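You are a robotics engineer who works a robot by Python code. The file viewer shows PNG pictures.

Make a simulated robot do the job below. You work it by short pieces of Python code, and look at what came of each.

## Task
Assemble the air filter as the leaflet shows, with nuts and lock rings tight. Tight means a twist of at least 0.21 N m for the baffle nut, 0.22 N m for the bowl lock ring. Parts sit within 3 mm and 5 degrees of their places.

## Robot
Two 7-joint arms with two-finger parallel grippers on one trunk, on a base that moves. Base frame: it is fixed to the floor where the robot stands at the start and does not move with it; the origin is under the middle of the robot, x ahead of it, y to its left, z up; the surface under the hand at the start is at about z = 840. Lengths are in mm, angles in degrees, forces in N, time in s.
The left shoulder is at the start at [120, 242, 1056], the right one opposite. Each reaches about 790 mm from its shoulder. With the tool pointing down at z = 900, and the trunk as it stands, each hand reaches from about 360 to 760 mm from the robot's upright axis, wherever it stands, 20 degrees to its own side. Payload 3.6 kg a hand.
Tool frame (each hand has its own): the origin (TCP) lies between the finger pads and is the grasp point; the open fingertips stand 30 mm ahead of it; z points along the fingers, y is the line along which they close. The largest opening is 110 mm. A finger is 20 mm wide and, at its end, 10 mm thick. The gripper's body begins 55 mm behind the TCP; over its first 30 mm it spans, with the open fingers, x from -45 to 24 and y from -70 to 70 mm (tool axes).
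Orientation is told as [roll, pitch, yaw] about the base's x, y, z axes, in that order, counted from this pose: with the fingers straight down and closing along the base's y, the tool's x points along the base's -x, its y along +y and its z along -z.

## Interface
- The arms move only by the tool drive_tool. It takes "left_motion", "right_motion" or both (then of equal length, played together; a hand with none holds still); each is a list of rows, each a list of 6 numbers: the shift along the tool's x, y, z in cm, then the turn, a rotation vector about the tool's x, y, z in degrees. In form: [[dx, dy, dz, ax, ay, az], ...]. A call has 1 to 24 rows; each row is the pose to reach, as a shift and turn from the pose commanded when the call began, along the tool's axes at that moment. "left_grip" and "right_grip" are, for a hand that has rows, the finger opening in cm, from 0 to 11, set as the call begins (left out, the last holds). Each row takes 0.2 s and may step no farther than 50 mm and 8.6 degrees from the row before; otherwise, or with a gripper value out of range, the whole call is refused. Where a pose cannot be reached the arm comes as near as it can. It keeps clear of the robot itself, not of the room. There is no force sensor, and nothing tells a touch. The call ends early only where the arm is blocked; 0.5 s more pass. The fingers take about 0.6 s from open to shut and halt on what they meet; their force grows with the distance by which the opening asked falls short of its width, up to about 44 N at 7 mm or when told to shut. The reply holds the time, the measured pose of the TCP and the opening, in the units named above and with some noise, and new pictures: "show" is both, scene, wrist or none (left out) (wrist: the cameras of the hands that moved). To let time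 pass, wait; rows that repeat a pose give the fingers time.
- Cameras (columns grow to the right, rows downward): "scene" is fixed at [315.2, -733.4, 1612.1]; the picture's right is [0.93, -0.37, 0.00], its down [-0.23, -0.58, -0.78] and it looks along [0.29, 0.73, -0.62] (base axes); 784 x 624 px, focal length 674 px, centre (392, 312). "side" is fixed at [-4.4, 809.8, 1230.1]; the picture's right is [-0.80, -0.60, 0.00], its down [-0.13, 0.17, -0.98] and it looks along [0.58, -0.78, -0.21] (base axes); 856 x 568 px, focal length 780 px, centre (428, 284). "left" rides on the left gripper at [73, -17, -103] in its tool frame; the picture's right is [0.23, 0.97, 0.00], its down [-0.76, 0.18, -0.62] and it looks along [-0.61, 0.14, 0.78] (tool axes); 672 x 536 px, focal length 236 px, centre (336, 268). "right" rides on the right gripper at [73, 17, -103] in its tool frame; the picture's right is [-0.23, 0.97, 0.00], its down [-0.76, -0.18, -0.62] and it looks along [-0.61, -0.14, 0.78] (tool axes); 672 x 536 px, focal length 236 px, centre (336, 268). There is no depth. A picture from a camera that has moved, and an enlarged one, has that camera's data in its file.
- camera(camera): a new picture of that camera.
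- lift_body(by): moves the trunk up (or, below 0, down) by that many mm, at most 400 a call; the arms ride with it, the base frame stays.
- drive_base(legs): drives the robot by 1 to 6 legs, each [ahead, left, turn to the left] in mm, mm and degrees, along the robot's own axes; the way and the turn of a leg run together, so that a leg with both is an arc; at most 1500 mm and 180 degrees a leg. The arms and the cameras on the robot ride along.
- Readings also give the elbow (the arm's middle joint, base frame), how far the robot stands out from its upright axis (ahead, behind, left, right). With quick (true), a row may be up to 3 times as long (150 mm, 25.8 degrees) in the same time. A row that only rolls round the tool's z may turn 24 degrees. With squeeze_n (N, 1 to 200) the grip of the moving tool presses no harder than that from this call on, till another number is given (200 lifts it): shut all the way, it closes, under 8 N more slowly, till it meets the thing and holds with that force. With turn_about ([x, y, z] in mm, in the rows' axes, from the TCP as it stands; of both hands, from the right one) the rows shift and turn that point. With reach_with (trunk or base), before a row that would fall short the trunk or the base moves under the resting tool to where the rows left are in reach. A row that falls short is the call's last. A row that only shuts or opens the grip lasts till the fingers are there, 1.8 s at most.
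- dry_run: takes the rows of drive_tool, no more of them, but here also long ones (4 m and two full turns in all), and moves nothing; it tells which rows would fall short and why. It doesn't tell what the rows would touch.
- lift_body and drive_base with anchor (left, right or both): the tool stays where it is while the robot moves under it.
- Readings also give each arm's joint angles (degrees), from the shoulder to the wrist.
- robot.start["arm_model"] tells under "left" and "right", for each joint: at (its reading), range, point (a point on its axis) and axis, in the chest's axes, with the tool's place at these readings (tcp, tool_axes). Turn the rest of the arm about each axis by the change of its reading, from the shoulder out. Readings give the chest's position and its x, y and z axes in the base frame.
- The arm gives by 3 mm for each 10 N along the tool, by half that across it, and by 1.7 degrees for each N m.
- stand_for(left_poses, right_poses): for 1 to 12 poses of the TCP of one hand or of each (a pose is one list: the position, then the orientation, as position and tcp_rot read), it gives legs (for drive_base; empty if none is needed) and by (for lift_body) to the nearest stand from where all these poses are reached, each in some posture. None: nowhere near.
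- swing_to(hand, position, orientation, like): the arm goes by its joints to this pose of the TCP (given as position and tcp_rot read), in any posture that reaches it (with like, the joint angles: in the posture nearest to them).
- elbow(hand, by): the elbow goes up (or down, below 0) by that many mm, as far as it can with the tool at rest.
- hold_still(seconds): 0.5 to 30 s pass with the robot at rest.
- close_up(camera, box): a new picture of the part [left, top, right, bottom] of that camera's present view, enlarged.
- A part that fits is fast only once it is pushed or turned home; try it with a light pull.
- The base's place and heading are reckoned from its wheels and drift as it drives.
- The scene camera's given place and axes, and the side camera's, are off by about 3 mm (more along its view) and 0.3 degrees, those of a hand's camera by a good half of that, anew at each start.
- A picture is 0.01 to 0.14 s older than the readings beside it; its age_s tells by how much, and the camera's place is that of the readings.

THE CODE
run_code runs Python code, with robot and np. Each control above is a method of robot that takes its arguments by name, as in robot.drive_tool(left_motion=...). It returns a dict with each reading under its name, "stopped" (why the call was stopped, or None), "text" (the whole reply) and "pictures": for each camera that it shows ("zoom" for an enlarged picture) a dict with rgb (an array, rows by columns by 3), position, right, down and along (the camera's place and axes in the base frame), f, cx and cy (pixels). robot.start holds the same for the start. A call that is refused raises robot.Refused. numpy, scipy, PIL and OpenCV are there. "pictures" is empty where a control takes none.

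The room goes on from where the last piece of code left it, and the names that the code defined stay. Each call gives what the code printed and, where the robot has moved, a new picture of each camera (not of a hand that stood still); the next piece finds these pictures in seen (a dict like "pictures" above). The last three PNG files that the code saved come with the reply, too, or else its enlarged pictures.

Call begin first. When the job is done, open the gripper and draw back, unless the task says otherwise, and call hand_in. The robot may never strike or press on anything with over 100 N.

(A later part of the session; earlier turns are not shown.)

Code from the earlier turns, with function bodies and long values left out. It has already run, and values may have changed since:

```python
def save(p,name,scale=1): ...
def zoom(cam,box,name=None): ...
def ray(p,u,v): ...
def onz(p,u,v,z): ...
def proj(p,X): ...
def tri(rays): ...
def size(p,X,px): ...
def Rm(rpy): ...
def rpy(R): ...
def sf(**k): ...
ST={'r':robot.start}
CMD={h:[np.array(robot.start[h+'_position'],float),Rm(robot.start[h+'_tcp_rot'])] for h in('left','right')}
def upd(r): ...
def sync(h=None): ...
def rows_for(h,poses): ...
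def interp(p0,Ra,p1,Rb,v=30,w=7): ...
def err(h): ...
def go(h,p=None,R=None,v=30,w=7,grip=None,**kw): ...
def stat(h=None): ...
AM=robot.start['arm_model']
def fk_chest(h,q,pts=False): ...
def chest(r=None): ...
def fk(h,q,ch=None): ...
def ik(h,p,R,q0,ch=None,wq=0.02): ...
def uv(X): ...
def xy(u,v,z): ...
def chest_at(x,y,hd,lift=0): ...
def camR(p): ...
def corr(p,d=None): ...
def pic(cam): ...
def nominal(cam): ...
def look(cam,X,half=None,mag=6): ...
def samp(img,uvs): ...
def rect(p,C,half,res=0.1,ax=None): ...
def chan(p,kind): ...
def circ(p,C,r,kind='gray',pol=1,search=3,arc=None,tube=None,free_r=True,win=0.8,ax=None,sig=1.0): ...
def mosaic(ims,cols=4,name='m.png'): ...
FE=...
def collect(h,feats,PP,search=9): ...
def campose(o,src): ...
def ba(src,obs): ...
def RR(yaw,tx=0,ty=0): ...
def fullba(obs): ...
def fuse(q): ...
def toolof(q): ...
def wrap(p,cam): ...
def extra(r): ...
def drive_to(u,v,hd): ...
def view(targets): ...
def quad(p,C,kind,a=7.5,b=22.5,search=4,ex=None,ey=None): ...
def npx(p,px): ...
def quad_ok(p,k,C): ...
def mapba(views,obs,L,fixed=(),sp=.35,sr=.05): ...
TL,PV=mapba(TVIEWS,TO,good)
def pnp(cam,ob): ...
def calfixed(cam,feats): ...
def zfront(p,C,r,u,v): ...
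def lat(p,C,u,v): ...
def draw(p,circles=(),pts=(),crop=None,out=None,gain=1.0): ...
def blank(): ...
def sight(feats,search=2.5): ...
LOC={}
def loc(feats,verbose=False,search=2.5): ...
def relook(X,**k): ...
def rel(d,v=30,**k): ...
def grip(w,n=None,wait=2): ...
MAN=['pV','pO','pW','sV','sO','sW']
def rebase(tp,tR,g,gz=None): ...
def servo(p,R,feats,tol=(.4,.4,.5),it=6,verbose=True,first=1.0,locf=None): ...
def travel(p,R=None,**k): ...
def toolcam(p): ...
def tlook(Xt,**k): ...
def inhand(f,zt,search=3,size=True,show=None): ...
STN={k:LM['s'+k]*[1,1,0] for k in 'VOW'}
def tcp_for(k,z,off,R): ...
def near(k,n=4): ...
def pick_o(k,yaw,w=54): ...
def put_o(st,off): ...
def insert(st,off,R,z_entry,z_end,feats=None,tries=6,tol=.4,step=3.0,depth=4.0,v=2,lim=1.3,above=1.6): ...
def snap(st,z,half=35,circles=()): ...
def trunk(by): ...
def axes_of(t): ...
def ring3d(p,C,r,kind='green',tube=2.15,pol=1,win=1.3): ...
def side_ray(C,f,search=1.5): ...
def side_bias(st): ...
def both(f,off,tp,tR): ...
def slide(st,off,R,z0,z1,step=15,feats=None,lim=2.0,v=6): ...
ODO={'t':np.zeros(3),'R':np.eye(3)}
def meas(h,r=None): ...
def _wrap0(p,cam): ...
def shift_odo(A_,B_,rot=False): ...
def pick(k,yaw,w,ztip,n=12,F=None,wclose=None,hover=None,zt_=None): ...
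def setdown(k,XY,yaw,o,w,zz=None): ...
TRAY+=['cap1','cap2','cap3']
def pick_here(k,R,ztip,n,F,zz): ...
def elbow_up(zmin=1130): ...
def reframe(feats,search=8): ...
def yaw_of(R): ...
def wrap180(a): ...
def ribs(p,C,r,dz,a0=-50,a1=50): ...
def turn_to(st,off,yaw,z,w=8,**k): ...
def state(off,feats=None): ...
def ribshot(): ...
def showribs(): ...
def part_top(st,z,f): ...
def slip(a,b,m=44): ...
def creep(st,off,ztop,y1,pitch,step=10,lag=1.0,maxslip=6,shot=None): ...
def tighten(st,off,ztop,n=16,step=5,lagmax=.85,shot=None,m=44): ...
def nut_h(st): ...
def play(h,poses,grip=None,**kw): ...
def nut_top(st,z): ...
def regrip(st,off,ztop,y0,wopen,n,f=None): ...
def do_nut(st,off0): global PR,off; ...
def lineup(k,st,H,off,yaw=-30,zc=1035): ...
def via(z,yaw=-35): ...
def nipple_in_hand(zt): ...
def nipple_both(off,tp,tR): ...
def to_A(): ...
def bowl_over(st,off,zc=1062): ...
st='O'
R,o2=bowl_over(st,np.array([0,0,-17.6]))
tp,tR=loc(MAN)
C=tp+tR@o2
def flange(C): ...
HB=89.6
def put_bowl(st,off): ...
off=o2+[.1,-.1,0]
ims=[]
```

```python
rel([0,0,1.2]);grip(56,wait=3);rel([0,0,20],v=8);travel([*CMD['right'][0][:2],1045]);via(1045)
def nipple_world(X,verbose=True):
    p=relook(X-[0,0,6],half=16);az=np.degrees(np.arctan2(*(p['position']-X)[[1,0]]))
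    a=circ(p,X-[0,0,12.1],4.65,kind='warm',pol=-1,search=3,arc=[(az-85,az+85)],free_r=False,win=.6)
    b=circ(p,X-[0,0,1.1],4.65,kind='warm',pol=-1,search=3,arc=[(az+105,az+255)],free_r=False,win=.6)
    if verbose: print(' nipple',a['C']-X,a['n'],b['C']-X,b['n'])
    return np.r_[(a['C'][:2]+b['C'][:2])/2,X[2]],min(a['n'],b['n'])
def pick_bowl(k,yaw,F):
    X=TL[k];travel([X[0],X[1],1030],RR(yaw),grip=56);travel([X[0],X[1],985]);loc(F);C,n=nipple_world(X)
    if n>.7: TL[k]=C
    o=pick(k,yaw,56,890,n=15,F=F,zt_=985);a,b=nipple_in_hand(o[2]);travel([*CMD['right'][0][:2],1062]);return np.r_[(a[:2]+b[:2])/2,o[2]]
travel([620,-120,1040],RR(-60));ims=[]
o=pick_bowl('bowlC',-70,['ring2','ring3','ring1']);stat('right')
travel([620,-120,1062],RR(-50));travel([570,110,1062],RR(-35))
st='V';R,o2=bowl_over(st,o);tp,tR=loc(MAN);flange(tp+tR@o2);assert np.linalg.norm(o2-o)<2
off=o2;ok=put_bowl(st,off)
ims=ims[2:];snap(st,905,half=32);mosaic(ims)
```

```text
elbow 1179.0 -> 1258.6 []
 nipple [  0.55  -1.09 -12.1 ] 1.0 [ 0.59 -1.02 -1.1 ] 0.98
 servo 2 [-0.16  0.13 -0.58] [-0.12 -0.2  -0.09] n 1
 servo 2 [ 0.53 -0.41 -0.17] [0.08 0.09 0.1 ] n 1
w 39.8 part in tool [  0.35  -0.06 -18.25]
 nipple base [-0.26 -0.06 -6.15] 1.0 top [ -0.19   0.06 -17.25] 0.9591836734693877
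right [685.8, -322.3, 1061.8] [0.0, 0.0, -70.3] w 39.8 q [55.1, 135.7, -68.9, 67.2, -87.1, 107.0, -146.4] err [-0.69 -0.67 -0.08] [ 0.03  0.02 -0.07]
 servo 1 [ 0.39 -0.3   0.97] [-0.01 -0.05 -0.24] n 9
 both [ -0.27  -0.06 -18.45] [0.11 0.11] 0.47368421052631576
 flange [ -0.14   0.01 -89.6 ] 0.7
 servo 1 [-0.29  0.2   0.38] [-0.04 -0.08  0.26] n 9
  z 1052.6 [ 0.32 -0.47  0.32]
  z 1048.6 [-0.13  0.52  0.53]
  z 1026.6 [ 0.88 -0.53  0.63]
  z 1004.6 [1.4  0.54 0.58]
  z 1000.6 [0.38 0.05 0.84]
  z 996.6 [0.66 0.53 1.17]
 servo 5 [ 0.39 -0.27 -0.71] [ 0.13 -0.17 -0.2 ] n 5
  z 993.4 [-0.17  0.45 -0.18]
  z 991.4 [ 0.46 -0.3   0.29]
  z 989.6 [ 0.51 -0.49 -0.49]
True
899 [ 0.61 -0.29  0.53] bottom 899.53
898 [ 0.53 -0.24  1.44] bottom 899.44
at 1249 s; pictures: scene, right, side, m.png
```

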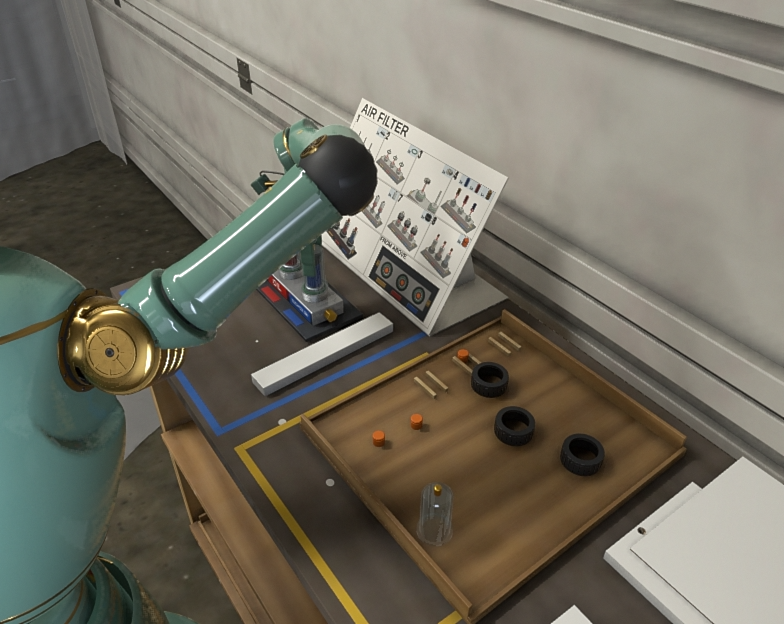

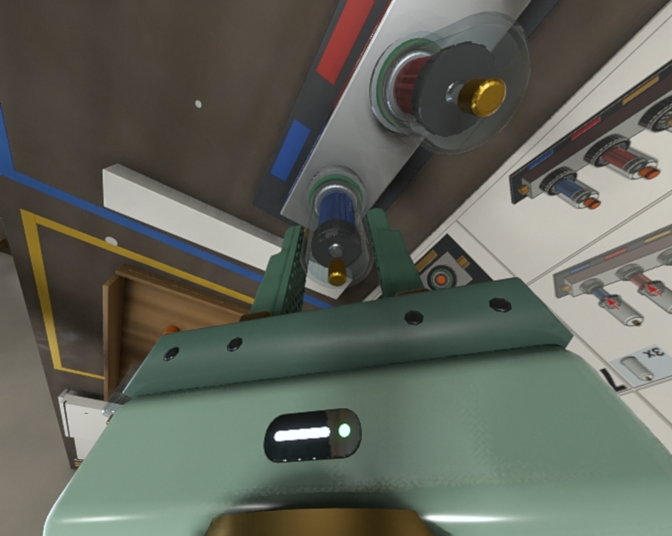

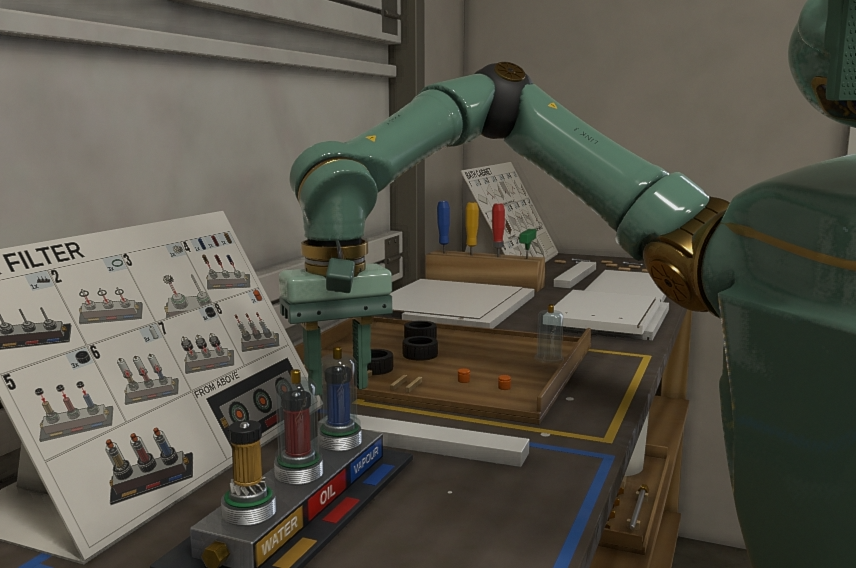

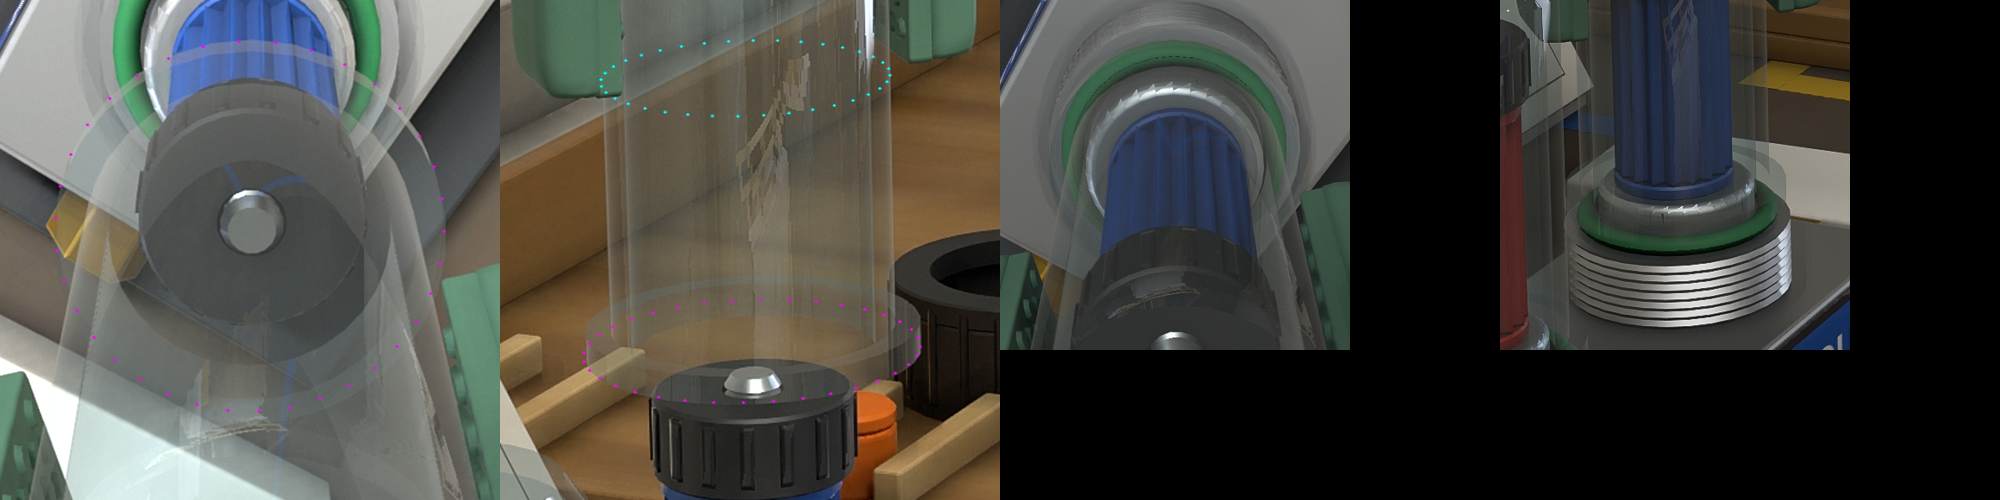

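```python
rel([0,0,1.2]);grip(56,wait=3);rel([0,0,20],v=8);travel([*CMD['right'][0][:2],1045]);via(1045)
travel([650,-130,1010],RR(-60));travel([740,-220,980],RR(-60),grip=74)
o=pick('ring3',-62,74,860,n=15,zt_=955);stat('right')
setdown('ring3',[658,-200],-62,o,74,zz=955);TRAY.append('ring3');print(TL['ring3'])
travel([*CMD['right'][0][:2],1030]);ims=[]
o=pick_bowl('bowlA',-70,['ring3','cap3','cap2','ring2']);stat('right');obowl=o
travel([600,-120,1085],RR(-50));elbow_up(1250);mosaic(ims)
```

```text
servo 2 [-0.34  0.56  0.31] [ 0.03 -0.3   0.05] n 1
 servo 5 [-0.    0.13 -0.41] [ 0.21  0.13 -0.03] n 1
w 57.2 part in tool [ 1.28  0.23 17.87]
right [800.9, -252.0, 956.4] [0.2, -0.2, -61.8] w 57.2 q [41.9, 107.6, -52.6, 42.5, -94.1, 103.6, -150.8] err [0.33 0.17 0.56] [ 0.02 -0.08  0.01]
 servo 2 [ 0.27 -0.21 -0.1 ] [-0.06 -0.08  0.09] n 1
set [-1.2   0.55  0.45]
[ 656.81 -199.43  872.9 ]
 nipple [ -0.01   0.62 -12.1 ] 1.0 [ 0.05  0.8  -1.1 ] 1.0
 servo 1 [-0.46  0.43 -0.89] [ 0.   -0.06 -0.15] n 2
NOTE ['right hand out of reach, approached as far as the arm can: row 5 (row 5: joint 2, 5 at its end (1 is at the shoulder); short by 10.0 mm and 0.0 degrees)']
right [559.5, -278.4, 935.3] [0.0, -0.1, -69.7] w 56.2 q [123.9, 146.8, -79.6, 113.7, -163.3, 155.1, -152.9] err [ 0.82  0.48 12.8 ] [-0.09 -0.03  0.13]
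Traceback (most recent call last):
  File "code49", line 22, in pick
    go('right',[X[0],X[1],zt+2.5],R,v=12)
    ~~^^^^^^^^^^^^^^^^^^^^^^^^^^^^^^^^^^^
  File "code9", line 40, in go
    return play(h,interp(*CMD[h],p,R,v,w),grip,**kw)
  File "code64", line 12, in play
    r=_play0(h,poses,grip,**kw)
  File "code17", line 18, in play
    stat(h); sync(h); raise RuntimeError('stopped or off')
                      ^^^^^^^^^^^^^^^^^^^^^^^^^^^^^^^^^^^^
RuntimeError: stopped or off
at 1293 s; pictures: scene, right, side, 4722_zoom.png, 4725_zoom.png, 4726_zoom.png
```

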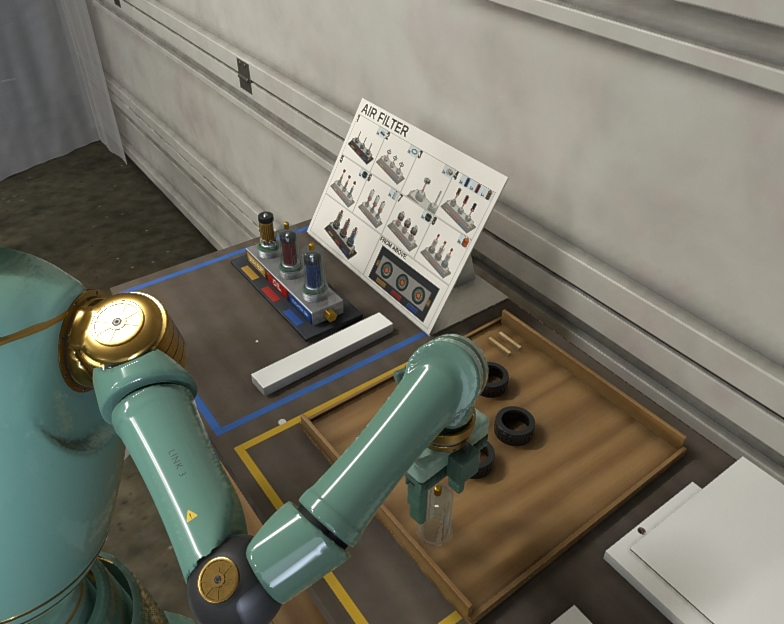

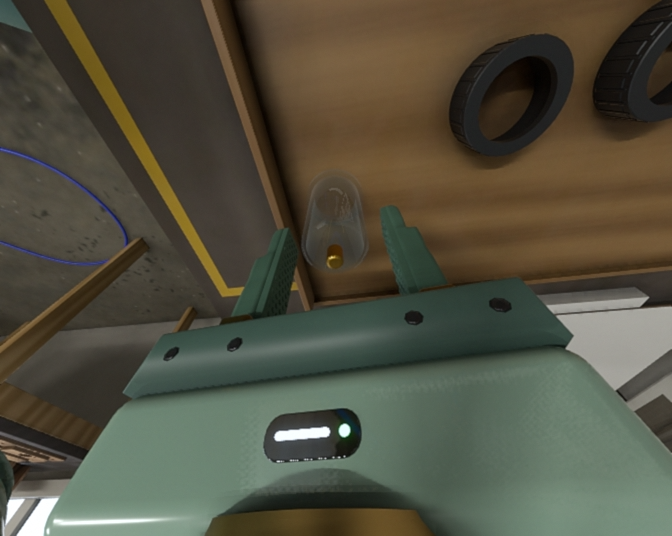

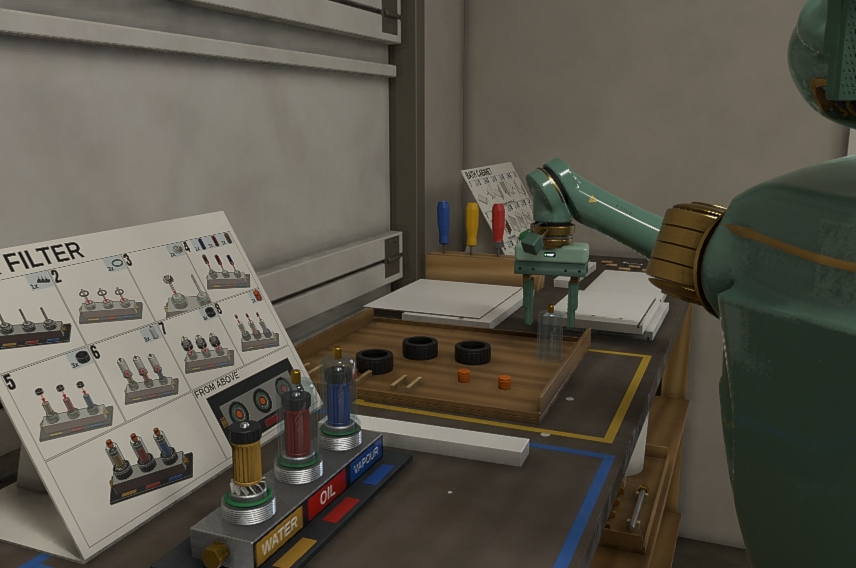

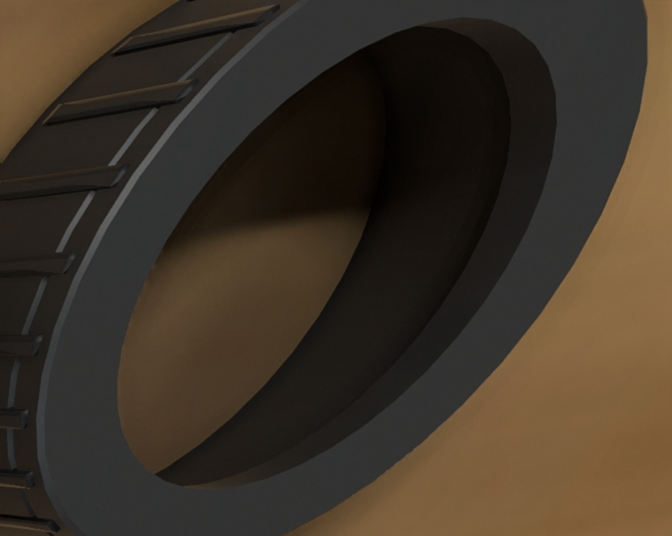

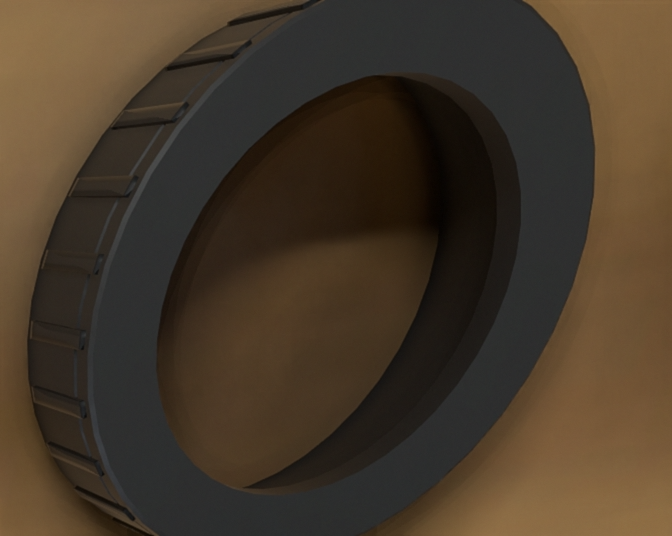

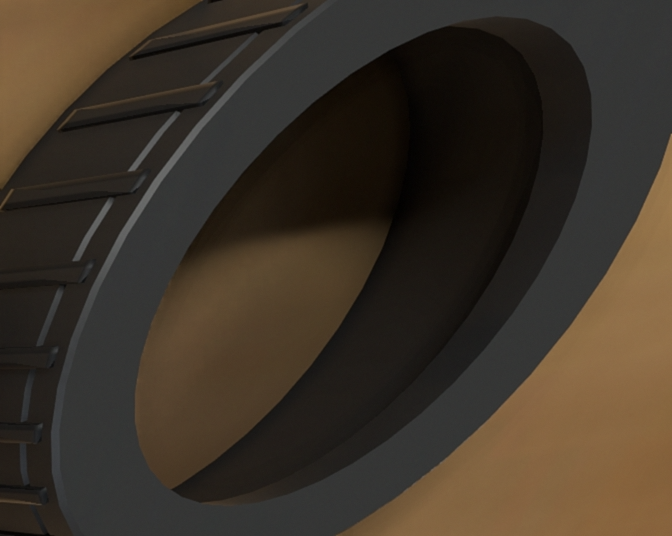

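```python
upd(robot.hold_still(seconds=.5));sync('right')
rel([0,0,50],v=10);rebase(*meas('right'),.6);print(ST['r']['right_elbow']);elbow_up(1200);stat('right')
X=TL['bowlA'];r=robot.dry_run(right_motion=rows_for('right',[(np.array([X[0],X[1],960.]),RR(-70)),(np.array([X[0],X[1],918.]),RR(-70))]));print(r['text']);blank()
```

```text
[308.5, -364.0, 1055.5]
elbow 1055.5 -> 1076.7 ['right hand out of reach, approached as far as the arm can: row 1']
right [558.7, -277.8, 984.5] [-0.2, 0.0, -70.2] w 56.2 q [107.4, 146.6, -72.1, 111.6, -139.2, 140.5, -139.0] err [-0.02  0.15 -0.24] [-0.    0.06 -0.08]
right hand would fall short: row 2 (row 2: joint 2, 5 at its end (1 is at the shoulder); short by 12.0 mm and 0.0 degrees; another posture of the arm reaches the last pose; with reach_with the robot looks for a place from which the rows are in reach)
at 1296 s; pictures: scene, right, side, m.png
```

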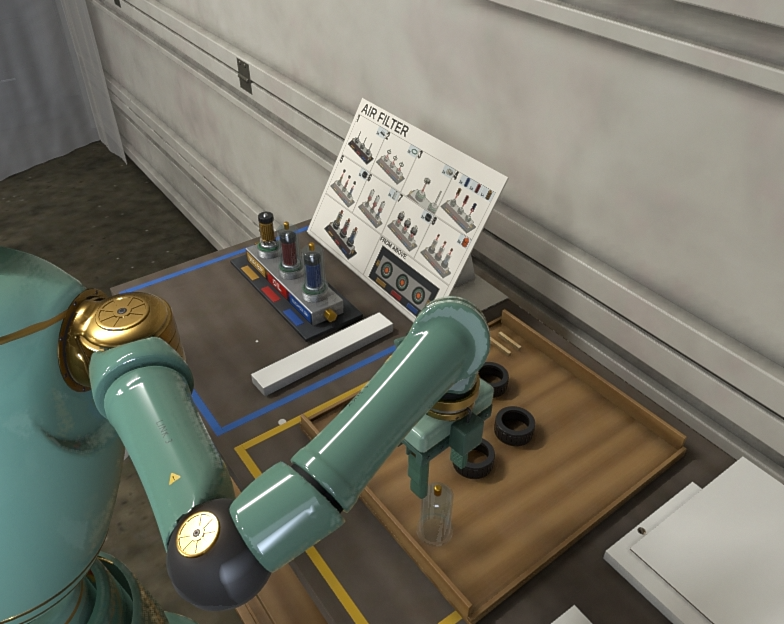

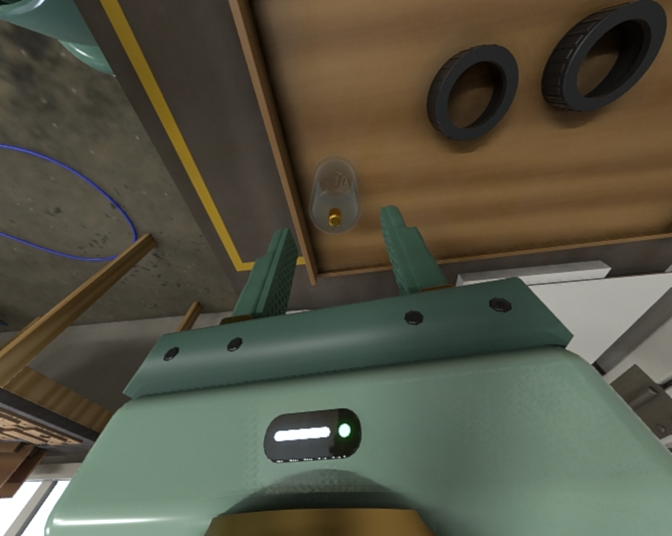

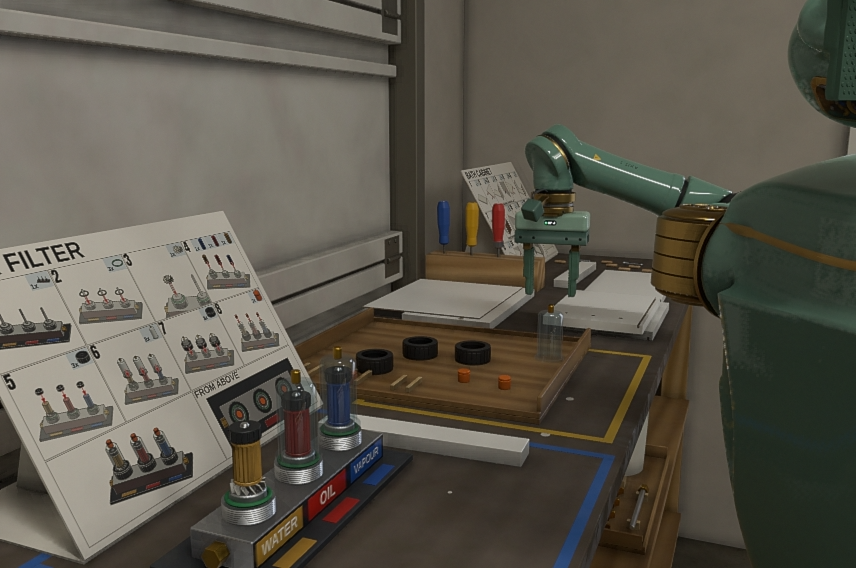

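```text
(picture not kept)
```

```python
def chest_map():
    c,C=chest();return ODO['R']@c+ODO['t'],ODO['R']@C
def scan(p,R,ch,n=25,seed=0):
    rng=np.random.default_rng(seed);rg=np.array(AM['right']['range']);out=[]
    for i in range(n):
        q0=rg[:,0]+(rg[:,1]-rg[:,0])*rng.uniform(.15,.85,7);q,e=ik('right',np.array(p,float),R,q0,ch,wq=.005)
        if e<1: out.append((np.minimum(q-rg[:,0],rg[:,1]-q)[:6].min(),q,fk('right',q,ch)[2][3]))
    out.sort(key=lambda t:-t[0]);return out
for m_,q,el in scan([X[0],X[1],920],RR(-75),chest_map(),n=30)[:8]: print(round(m_,1),q.round(0),el.round(0))
```

```text
30.0 [135.  39.  82. 114. -84. -83.   6.] [ 545.   -5. 1200.]
30.0 [ 111.   42.   84.  114.  -60. -109.   14.] [ 565.   10. 1110.]
29.9 [ 102.   42.   85.  114.  -50. -120.   19.] [ 566.    7. 1074.]
29.9 [  93.   43.   86.  114.  -39. -131.   26.] [ 565.    1. 1042.]
25.9 [ 88.  43.  87. 114.  43. 138. 106.] [ 563.   -3. 1024.]
22.9 [  86.   43.   87.  114.  -29. -141.   34.] [ 562.   -6. 1017.]
22.3 [148.  38.  81. 114.  45.  71. 147.] [ 527.  -24. 1242.]
8.3 [162.  36.  81. 114.  38.  58. 159.] [ 501.  -55. 1283.]
at 1296 s; pictures: none, as the robot has not moved
```

```python
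travel([660,-220,1000],RR(-65));trunk(80);elbow_up(1300);stat('right')
travel([X[0],X[1],1010],RR(-72));stat('right');print(ST['r']['right_elbow'])
r=robot.dry_run(right_motion=rows_for('right',[(np.array([X[0],X[1],960.]),RR(-72)),(np.array([X[0],X[1],915.]),RR(-72))]));print(r['text'])
assert 'short' not in r['text']
ims=[];o=pick_bowl('bowlA',-72,['ring3','cap3','cap2','ring2']);stat('right');obowl=o
travel([640,-200,1085],RR(-60));travel([600,-100,1170],RR(-50));trunk(-80);stat();mosaic(ims)
```

```text
[]
right [658.2, -220.9, 1078.6] [0.0, 0.2, -64.6] w 56.2 q [50.6, 134.7, -64.4, 94.5, -84.6, 90.7, -118.9] err [0. 0. 0.] [0. 0. 0.]
right [556.8, -278.0, 1010.1] [0.3, -0.1, -72.0] w 56.2 q [86.6, 147.1, -83.3, 115.3, -112.2, 102.0, -111.4] err [-0.75  0.35  0.04] [-0.   -0.13 -0.07]
[286.8, -385.8, 1222.0]
every row is in reach
 nipple [ -0.06  -0.49 -12.1 ] 1.0 [-0.01 -0.37 -1.1 ] 1.0
 servo 3 [-0.17 -0.41  0.4 ] [ 0.05 -0.31  0.19] n 2
 servo 2 [-0.35  0.21  0.06] [-0.21  0.28  0.11] n 1
w 39.1 part in tool [ -0.31  -0.56 -17.88]
 nipple base [ 1.64 -0.06 -5.78] 1.0 top [  1.77   0.07 -16.88] 0.9387755102040817
right [561.7, -282.5, 1063.3] [0.2, 0.2, -72.1] w 39.1 q [84.6, 146.8, -74.5, 111.5, -112.2, 111.9, -118.1] err [ 0.75 -0.44  0.52] [ 0.02  0.01 -0.06]
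[]
left [24.5, 316.9, 1269.4] [0.1, 0.5, 59.9] w 109.9 q [166.1, 33.8, -90.2, 97.0, -92.5, 149.7, -165.0] err [0. 0. 0.] [0. 0. 0.]
right [595.7, -97.5, 1090.0] [-0.2, 0.0, -49.3] w 39.1 q [53.1, 143.4, -42.3, 109.4, -82.6, 104.1, -121.9] err [0. 0. 0.] [0. 0. 0.]
base [-8.9, -30.4, 59.5] chest [37.5, 47.9, 1086.3] [0.4876, 0.8358, -0.2524] trunk [-200.0, 564.0] out [368.0, 314.0, 454.0, 613.0]
at 1324 s; pictures: scene, right, side, m.png
```

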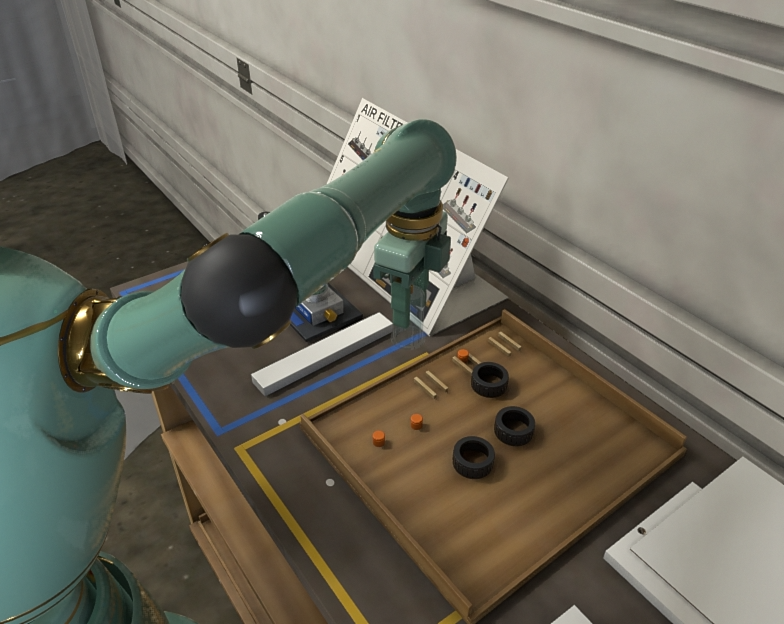

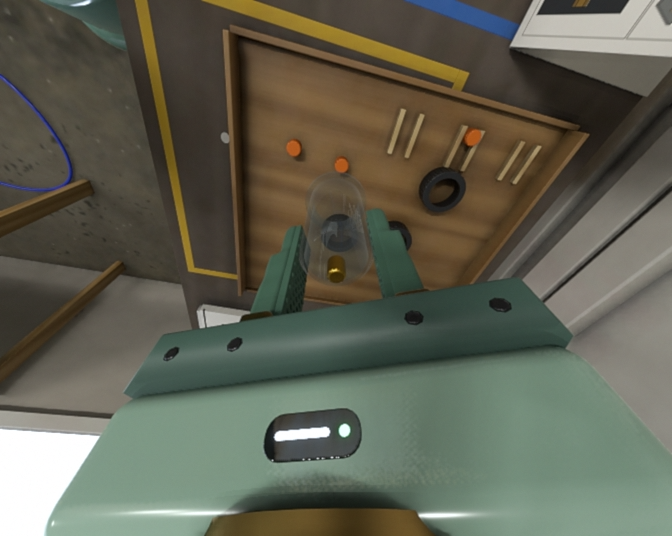

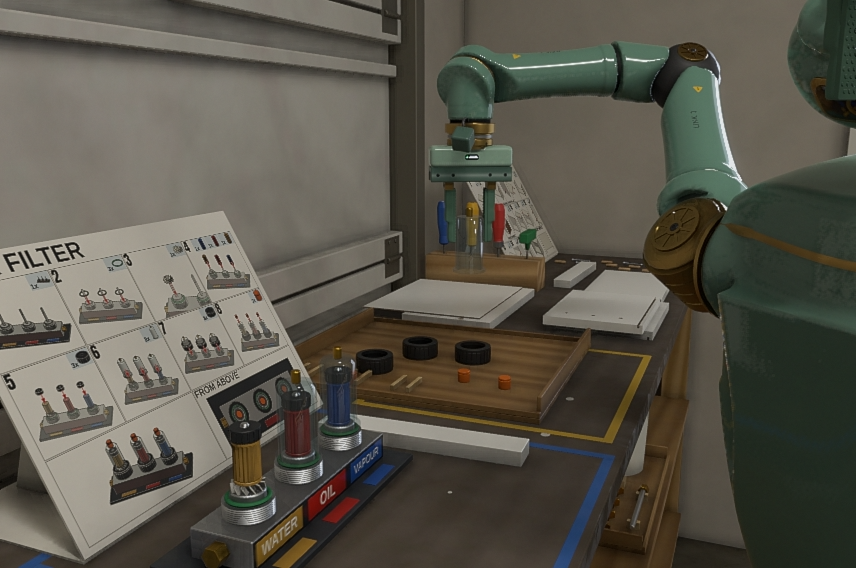

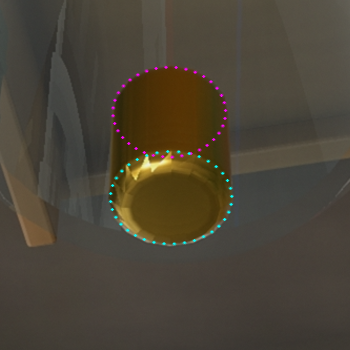

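```python
b=uv(np.r_[ST['r']['robot x, y, heading'][:2],0]);print(b)
drive_to(b[0]+1,b[1]+62,59.5)
travel([540,130,1090],RR(-20));elbow_up(1260);travel(STN['O']+[-25,0,1090],RR(5));stat('right')
A_,B_=reframe(['pV','pO','pW']);shift_odo(A_,B_,rot=False);loc(MAN,True)
travel(STN['W']+[0,0,1085],RR(-30));stat('right')
st='W';ims=[];R,o2=bowl_over(st,obowl);tp,tR=loc(MAN,True);flange(tp+tR@o2);print(obowl);mosaic(ims[1:])
```

```text
[-15.75 -27.48   0.  ]
[]
left [11.5, 375.1, 1268.8] [0.1, 0.5, 59.9] w 109.9 q [166.0, 33.8, -90.2, 97.1, -92.4, 149.6, -164.8] err [0. 0. 0.] [0. 0. 0.]
right [581.6, -40.0, 1088.4] [-0.2, 0.0, -49.3] w 39.1 q [53.1, 143.4, -42.3, 109.4, -82.6, 104.1, -121.8] err [0. 0. 0.] [0. 0. 0.]
base [-22.7, 30.4, 59.6] chest [24.8, 107.4, 1086.0] [0.4876, 0.8358, -0.2523] trunk [-199.0, 564.0] out [368.0, 298.0, 454.0, 613.0]
right [506.6, 304.1, 1089.0] [0.1, -0.3, 5.1] w 39.1 q [-12.4, 138.0, 34.7, 95.5, -80.6, 101.7, -127.7] err [ 0.67 -0.07 -0.4 ] [ 0.05 -0.12 -0.03]
pV 1.0 [ 0.56 -1.24  0.  ]
pO 1.0 [ 0.63 -1.2   0.  ]
pW 1.0 [ 0.73 -1.2   0.  ]
 loc [-0.13  0.2  -0.03 -0.03 -0.02  0.05] {'pV0': 0.02, 'pO0': 0.03, 'pW0': 0.03, 'sW': 0.07}
right [510.8, 387.7, 1085.1] [-0.1, -0.1, -29.9] w 39.1 q [-32.7, 144.4, 54.4, 76.8, -92.2, 111.5, -95.9] err [0.51 0.96 0.04] [-0.05 -0.01 -0.03]
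 servo 1 [-0.01 -0.3  -1.04] [ 0.02  0.08 -0.  ] n 13
 both [  1.47   0.17 -17.95] [0.15 0.15] 0.5964912280701754
 loc [ 0.73  0.17 -0.37  0.   -0.03  0.12] {'pV0': 0.03, 'pO0': 0.09, 'pW0': 0.03, 'sW': 0.05}
 flange [  0.12  -0.38 -89.6 ] 0.5
[  1.71   0.01 -17.88]
at 1335 s; pictures: scene, right, left, side, m.png
```

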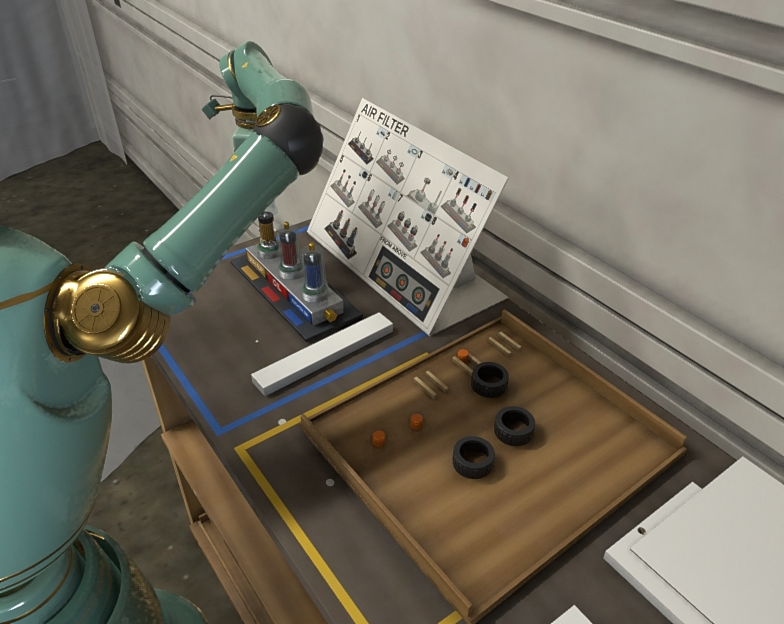

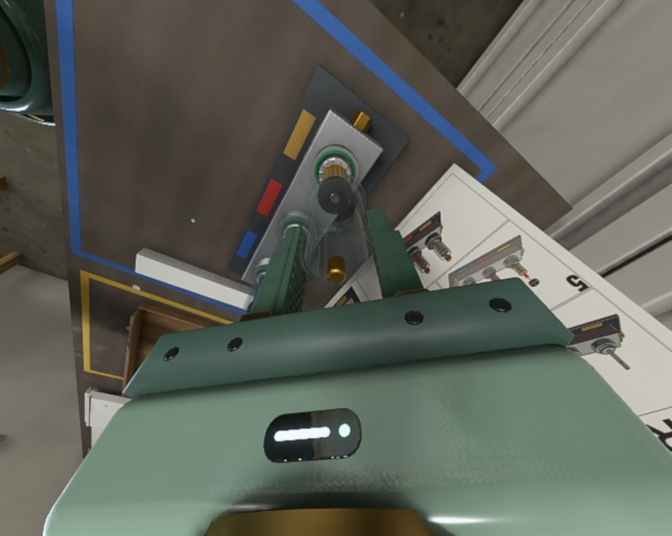

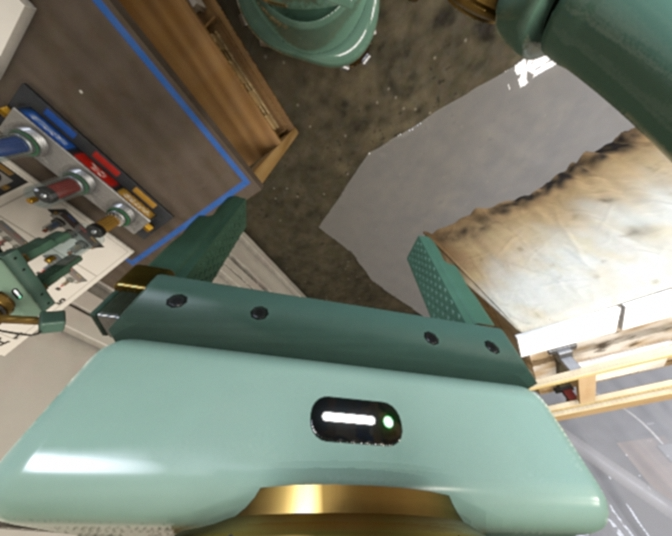

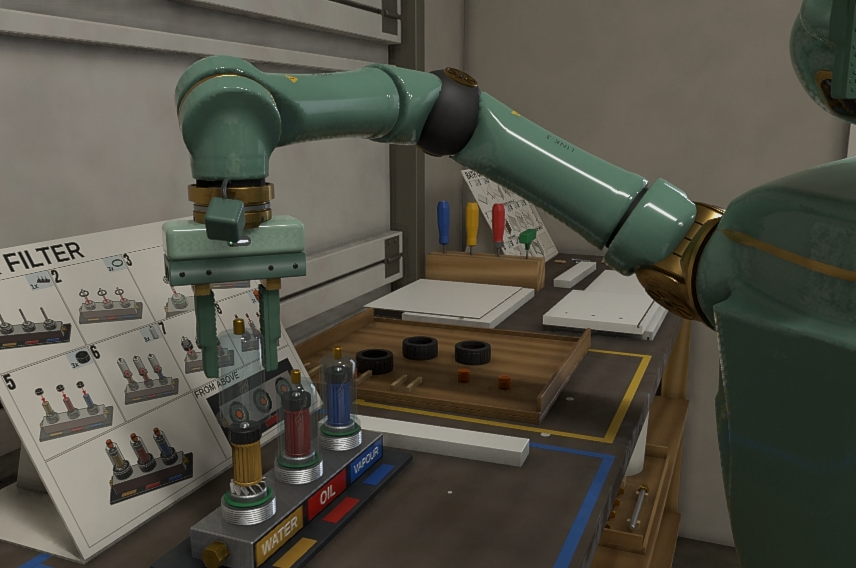

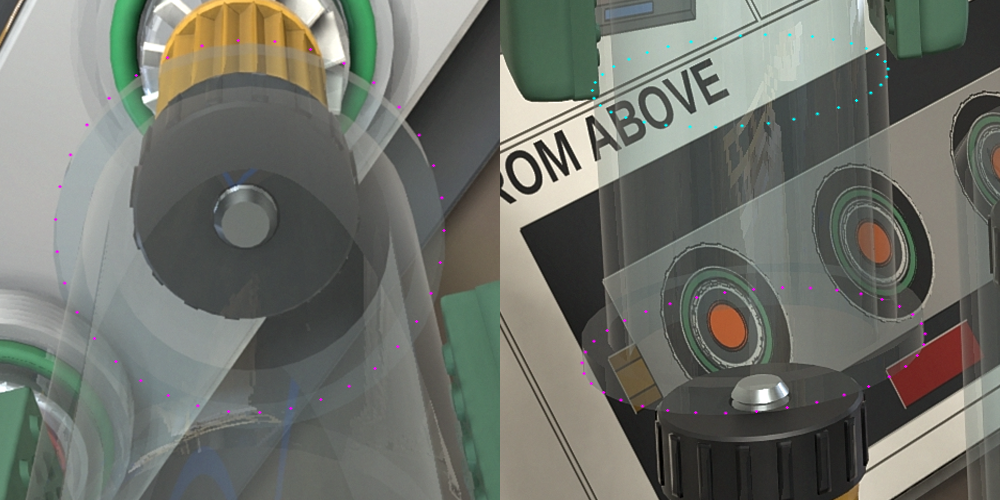

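```python
off=o2+[.1,-.1,0];R=RR(-30)
servo(tcp_for(st,967+HB,off,R),R,MAN,tol=(.6,.6,1),first=.6)
assert slide(st,off,R,967+HB,959+HB,step=4)
assert slide(st,off,R,959+HB,917+HB,step=22,v=8)
assert insert(st,off,R,912.3+HB,907+HB,depth=5.3,step=2.3)
assert insert(st,off,R,904.2+HB,900+HB,depth=4.2,step=2)
for z in(899,898,897):
    go('right',tcp_for(st,z+HB,off,R),R,v=2);tp,tR=loc(MAN);e=tp-CMD['right'][0];print(z,e,'bottom %.2f'%((tp+tR@off)[2]-HB))
    if e[2]>1.3: break
ims=[];snap(st,905,half=32);nipple_in_hand(off[2]);mosaic(ims)
```

```text
servo 2 [-0.27  0.47  0.27] [ 0.06  0.06 -0.  ] n 13
  z 1052.6 [-0.37 -0.11 -0.47]
  z 1048.6 [-0.03  0.45 -0.26]
  z 1026.6 [-0.1  -0.02  0.23]
  z 1006.6 [-0.39  1.17 -0.89]
 servo 3 [ 0.35  0.1  -0.01] [ 0.08  0.05 -0.  ] n 13
  z 1001.2 [0.18 0.2  0.26]
  z 998.9 [-0.55  0.05  0.21]
  z 996.6 [-0.18  0.6   1.72]
 servo 4 [0.23 0.2  0.18] [-0.17 -0.11 -0.05] n 13
  z 1001.2 [ 0.08 -0.13  0.45]
  z 998.9 [-1.01 -0.35  0.28]
  z 996.6 [-0.73 -0.34  0.09]
 servo 3 [ 0.07  0.09 -0.47] [-0.1  -0.19 -0.06] n 13
  z 993.4 [ 0.16  0.08 -0.55]
  z 991.4 [ 0.11 -0.38 -0.36]
  z 989.6 [ 0.09 -0.87 -0.13]
899 [ 0.28 -0.59  0.75] bottom 899.76
898 [-0.24 -0.57  1.49] bottom 899.49
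 nipple base [ 1.49  0.01 -5.85] 1.0 top [  1.68   0.06 -16.95] 1.0
at 1367 s; pictures: scene, right, side, m.png
```

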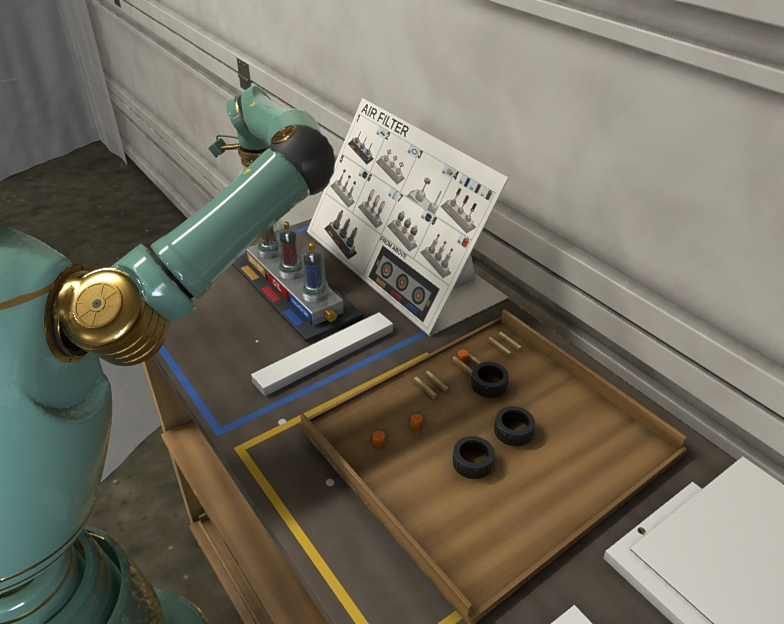

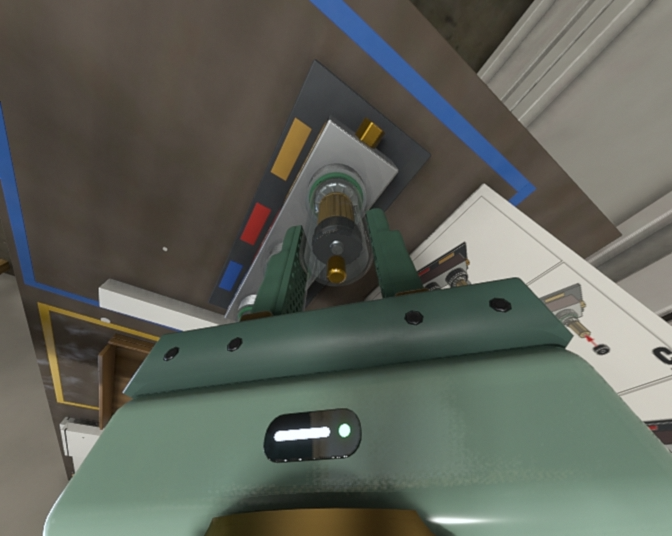

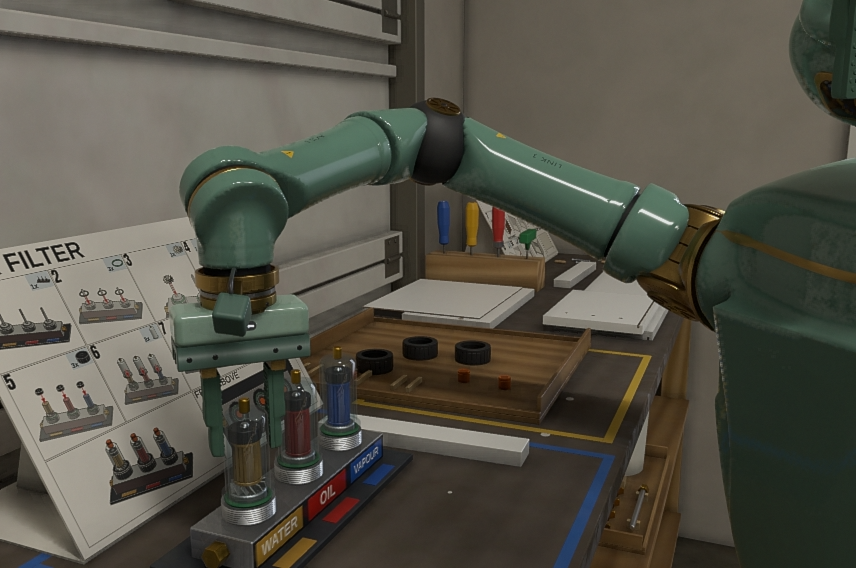

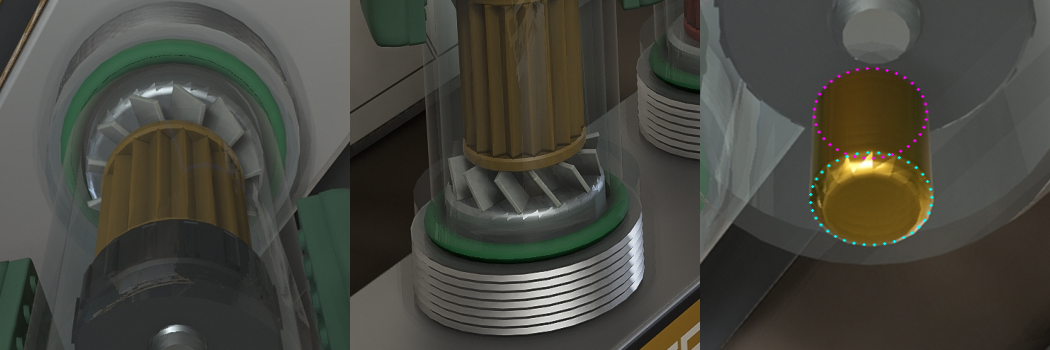

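```python
rel([0,0,1.2]);grip(68,wait=3);o0=np.array([0,0,30.])
servo(tcp_for(st,915,o0,R),R,MAN,tol=(.7,.7,.7),first=.6)
for z in np.arange(909,893,-1.5):
    go('right',tcp_for(st,z,o0,R),R,v=3);tp,tR=loc(MAN);e=tp-CMD['right'][0];print(z,e,'tips %.2f'%(tp[2]-30),LOC['n'])
    if e[2]>1.6: break
ims=[draw(look('side',STN[st]+[0,0,950],mag=4),crop=(STN[st]+[0,0,950],62),out=500)];mosaic(ims)
go('right',tcp_for(st,920,o0,R),R,v=6)
```

```text
servo 2 [ 0.28  0.22 -0.3 ] [ 0.08 -0.03  0.26] n 8
909.0 [0.33 0.32 0.11] tips 909.11 9
907.5 [ 0.54  0.21 -0.74] tips 906.76 9
906.0 [ 0.55 -0.32 -0.87] tips 905.13 8
904.5 [-0.09  0.53 -0.49] tips 904.01 8
903.0 [0.17 0.88 0.92] tips 903.92 8
901.5 [-0.03  0.6   2.34] tips 903.84 8
at 1379 s; pictures: scene, right, side, m.png
```

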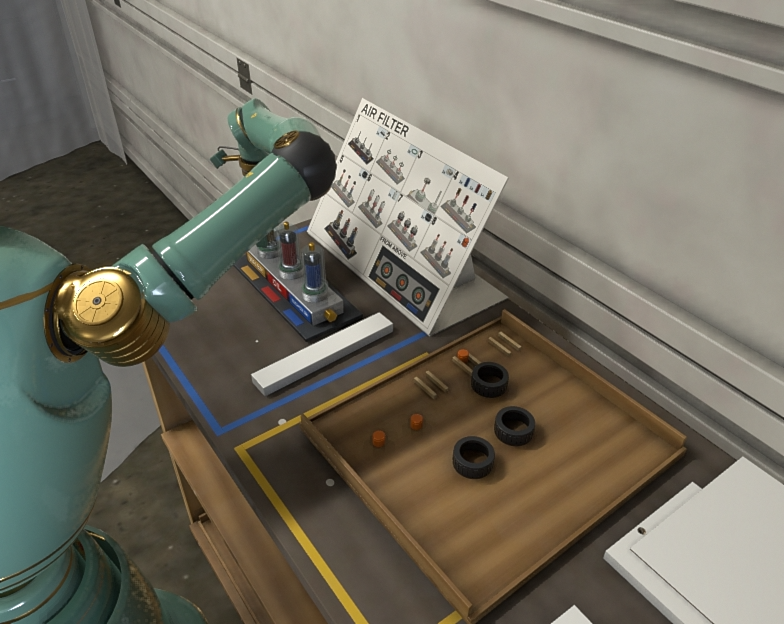

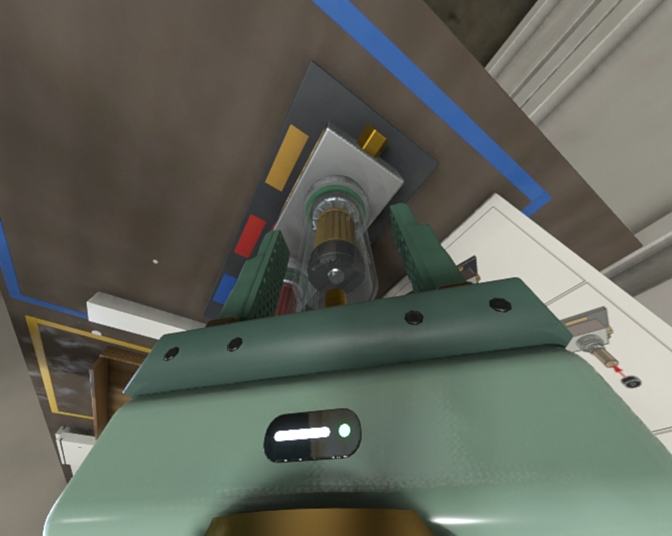

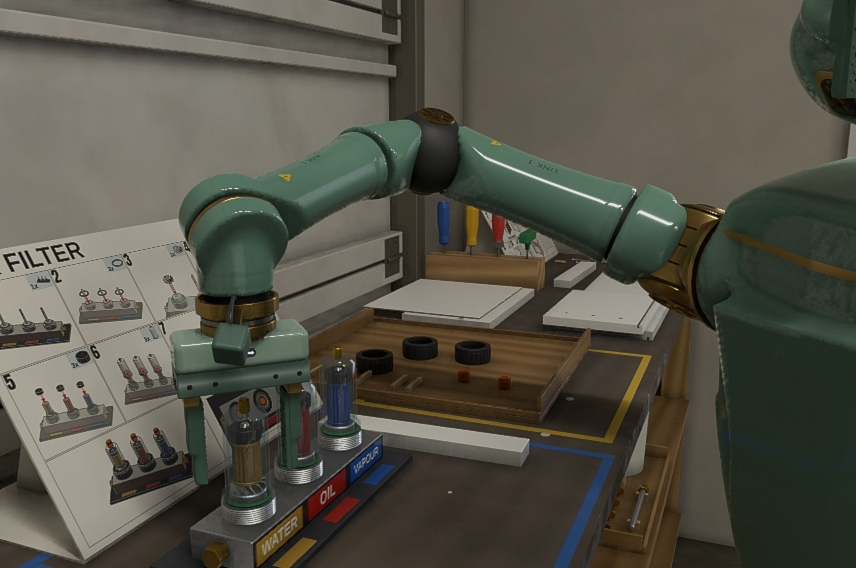

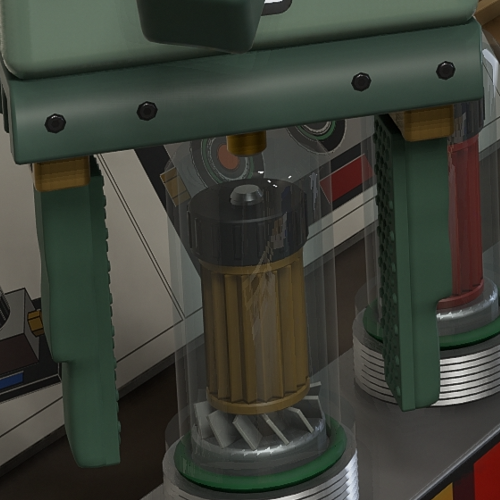

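```python
travel([*CMD['right'][0][:2],1045])
def bowl_centre(st,zn=989.0):
    out=[]
    for yaw in(10,-50):
        travel(STN[st]+[0,0,1035],RR(yaw));loc(MAN);C,n=nipple_world(STN[st]+[0,0,zn],False);out.append((C-STN[st])[:2]);
    print(st,'bowl centre',out);return np.mean(out,0)
BC={k:bowl_centre(k) for k in 'WOV'}
via(1045);travel([640,-100,1010],RR(-55))
def pick_ring(k,yaw):
    X=TL[k];travel([X[0],X[1],960],RR(yaw),grip=72);F=near(k,3);loc(F);p=relook(X,half=30);c=circ(p,X,search=3,**FE[k]);print(' ring at',c['C']-X,c['r'],c['n'])
    if c['n']>.7: TL[k]=c['C']
    o=pick(k,yaw,72,865.8,n=20,zt_=960);f=inhand(FE[k],o[2],size=True,show=ims);f0=inhand(FE[k],o[2],size=False);travel([*CMD['right'][0][:2],1000]);return f0
ims=[];off=pick_ring('ring3',-65);stat('right');mosaic(ims)
```

```text
W bowl centre [array([-0.11, -0.57]), array([-0.31, -0.71])]
O bowl centre [array([-0.58, -0.26]), array([-0.5 , -0.44])]
V bowl centre [array([ 0.65, -0.52]), array([ 0.7 , -0.62])]
elbow 1136.8 -> 1251.0 []
 ring at [ 0.86 -1.97  0.  ] 20.556611359290482 0.8555555555555555
 servo 1 [ 0.83  0.61 -0.28] [-0.1   0.15 -0.01] n 2
 servo 1 [-0.06  0.44  0.52] [-0.01  0.1   0.03] n 2
w 56.6 part in tool [ 0.04  0.3  23.38]
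 inhand [ 0.66 -0.09 23.38] r 20.71 n 0.86 by size [ 1.4   0.07 22.11]
 inhand [ 0.66 -0.09 23.38] r 20.71 n 0.86 by size [ 1.39  0.07 22.12]
right [654.5, -202.6, 998.9] [-0.1, 0.0, -64.9] w 56.6 q [60.7, 137.1, -71.9, 88.4, -86.2, 93.2, -130.4] err [ 0.   -0.25 -0.44] [-0.01  0.02 -0.01]
at 1416 s; pictures: scene, right, side, m.png
```

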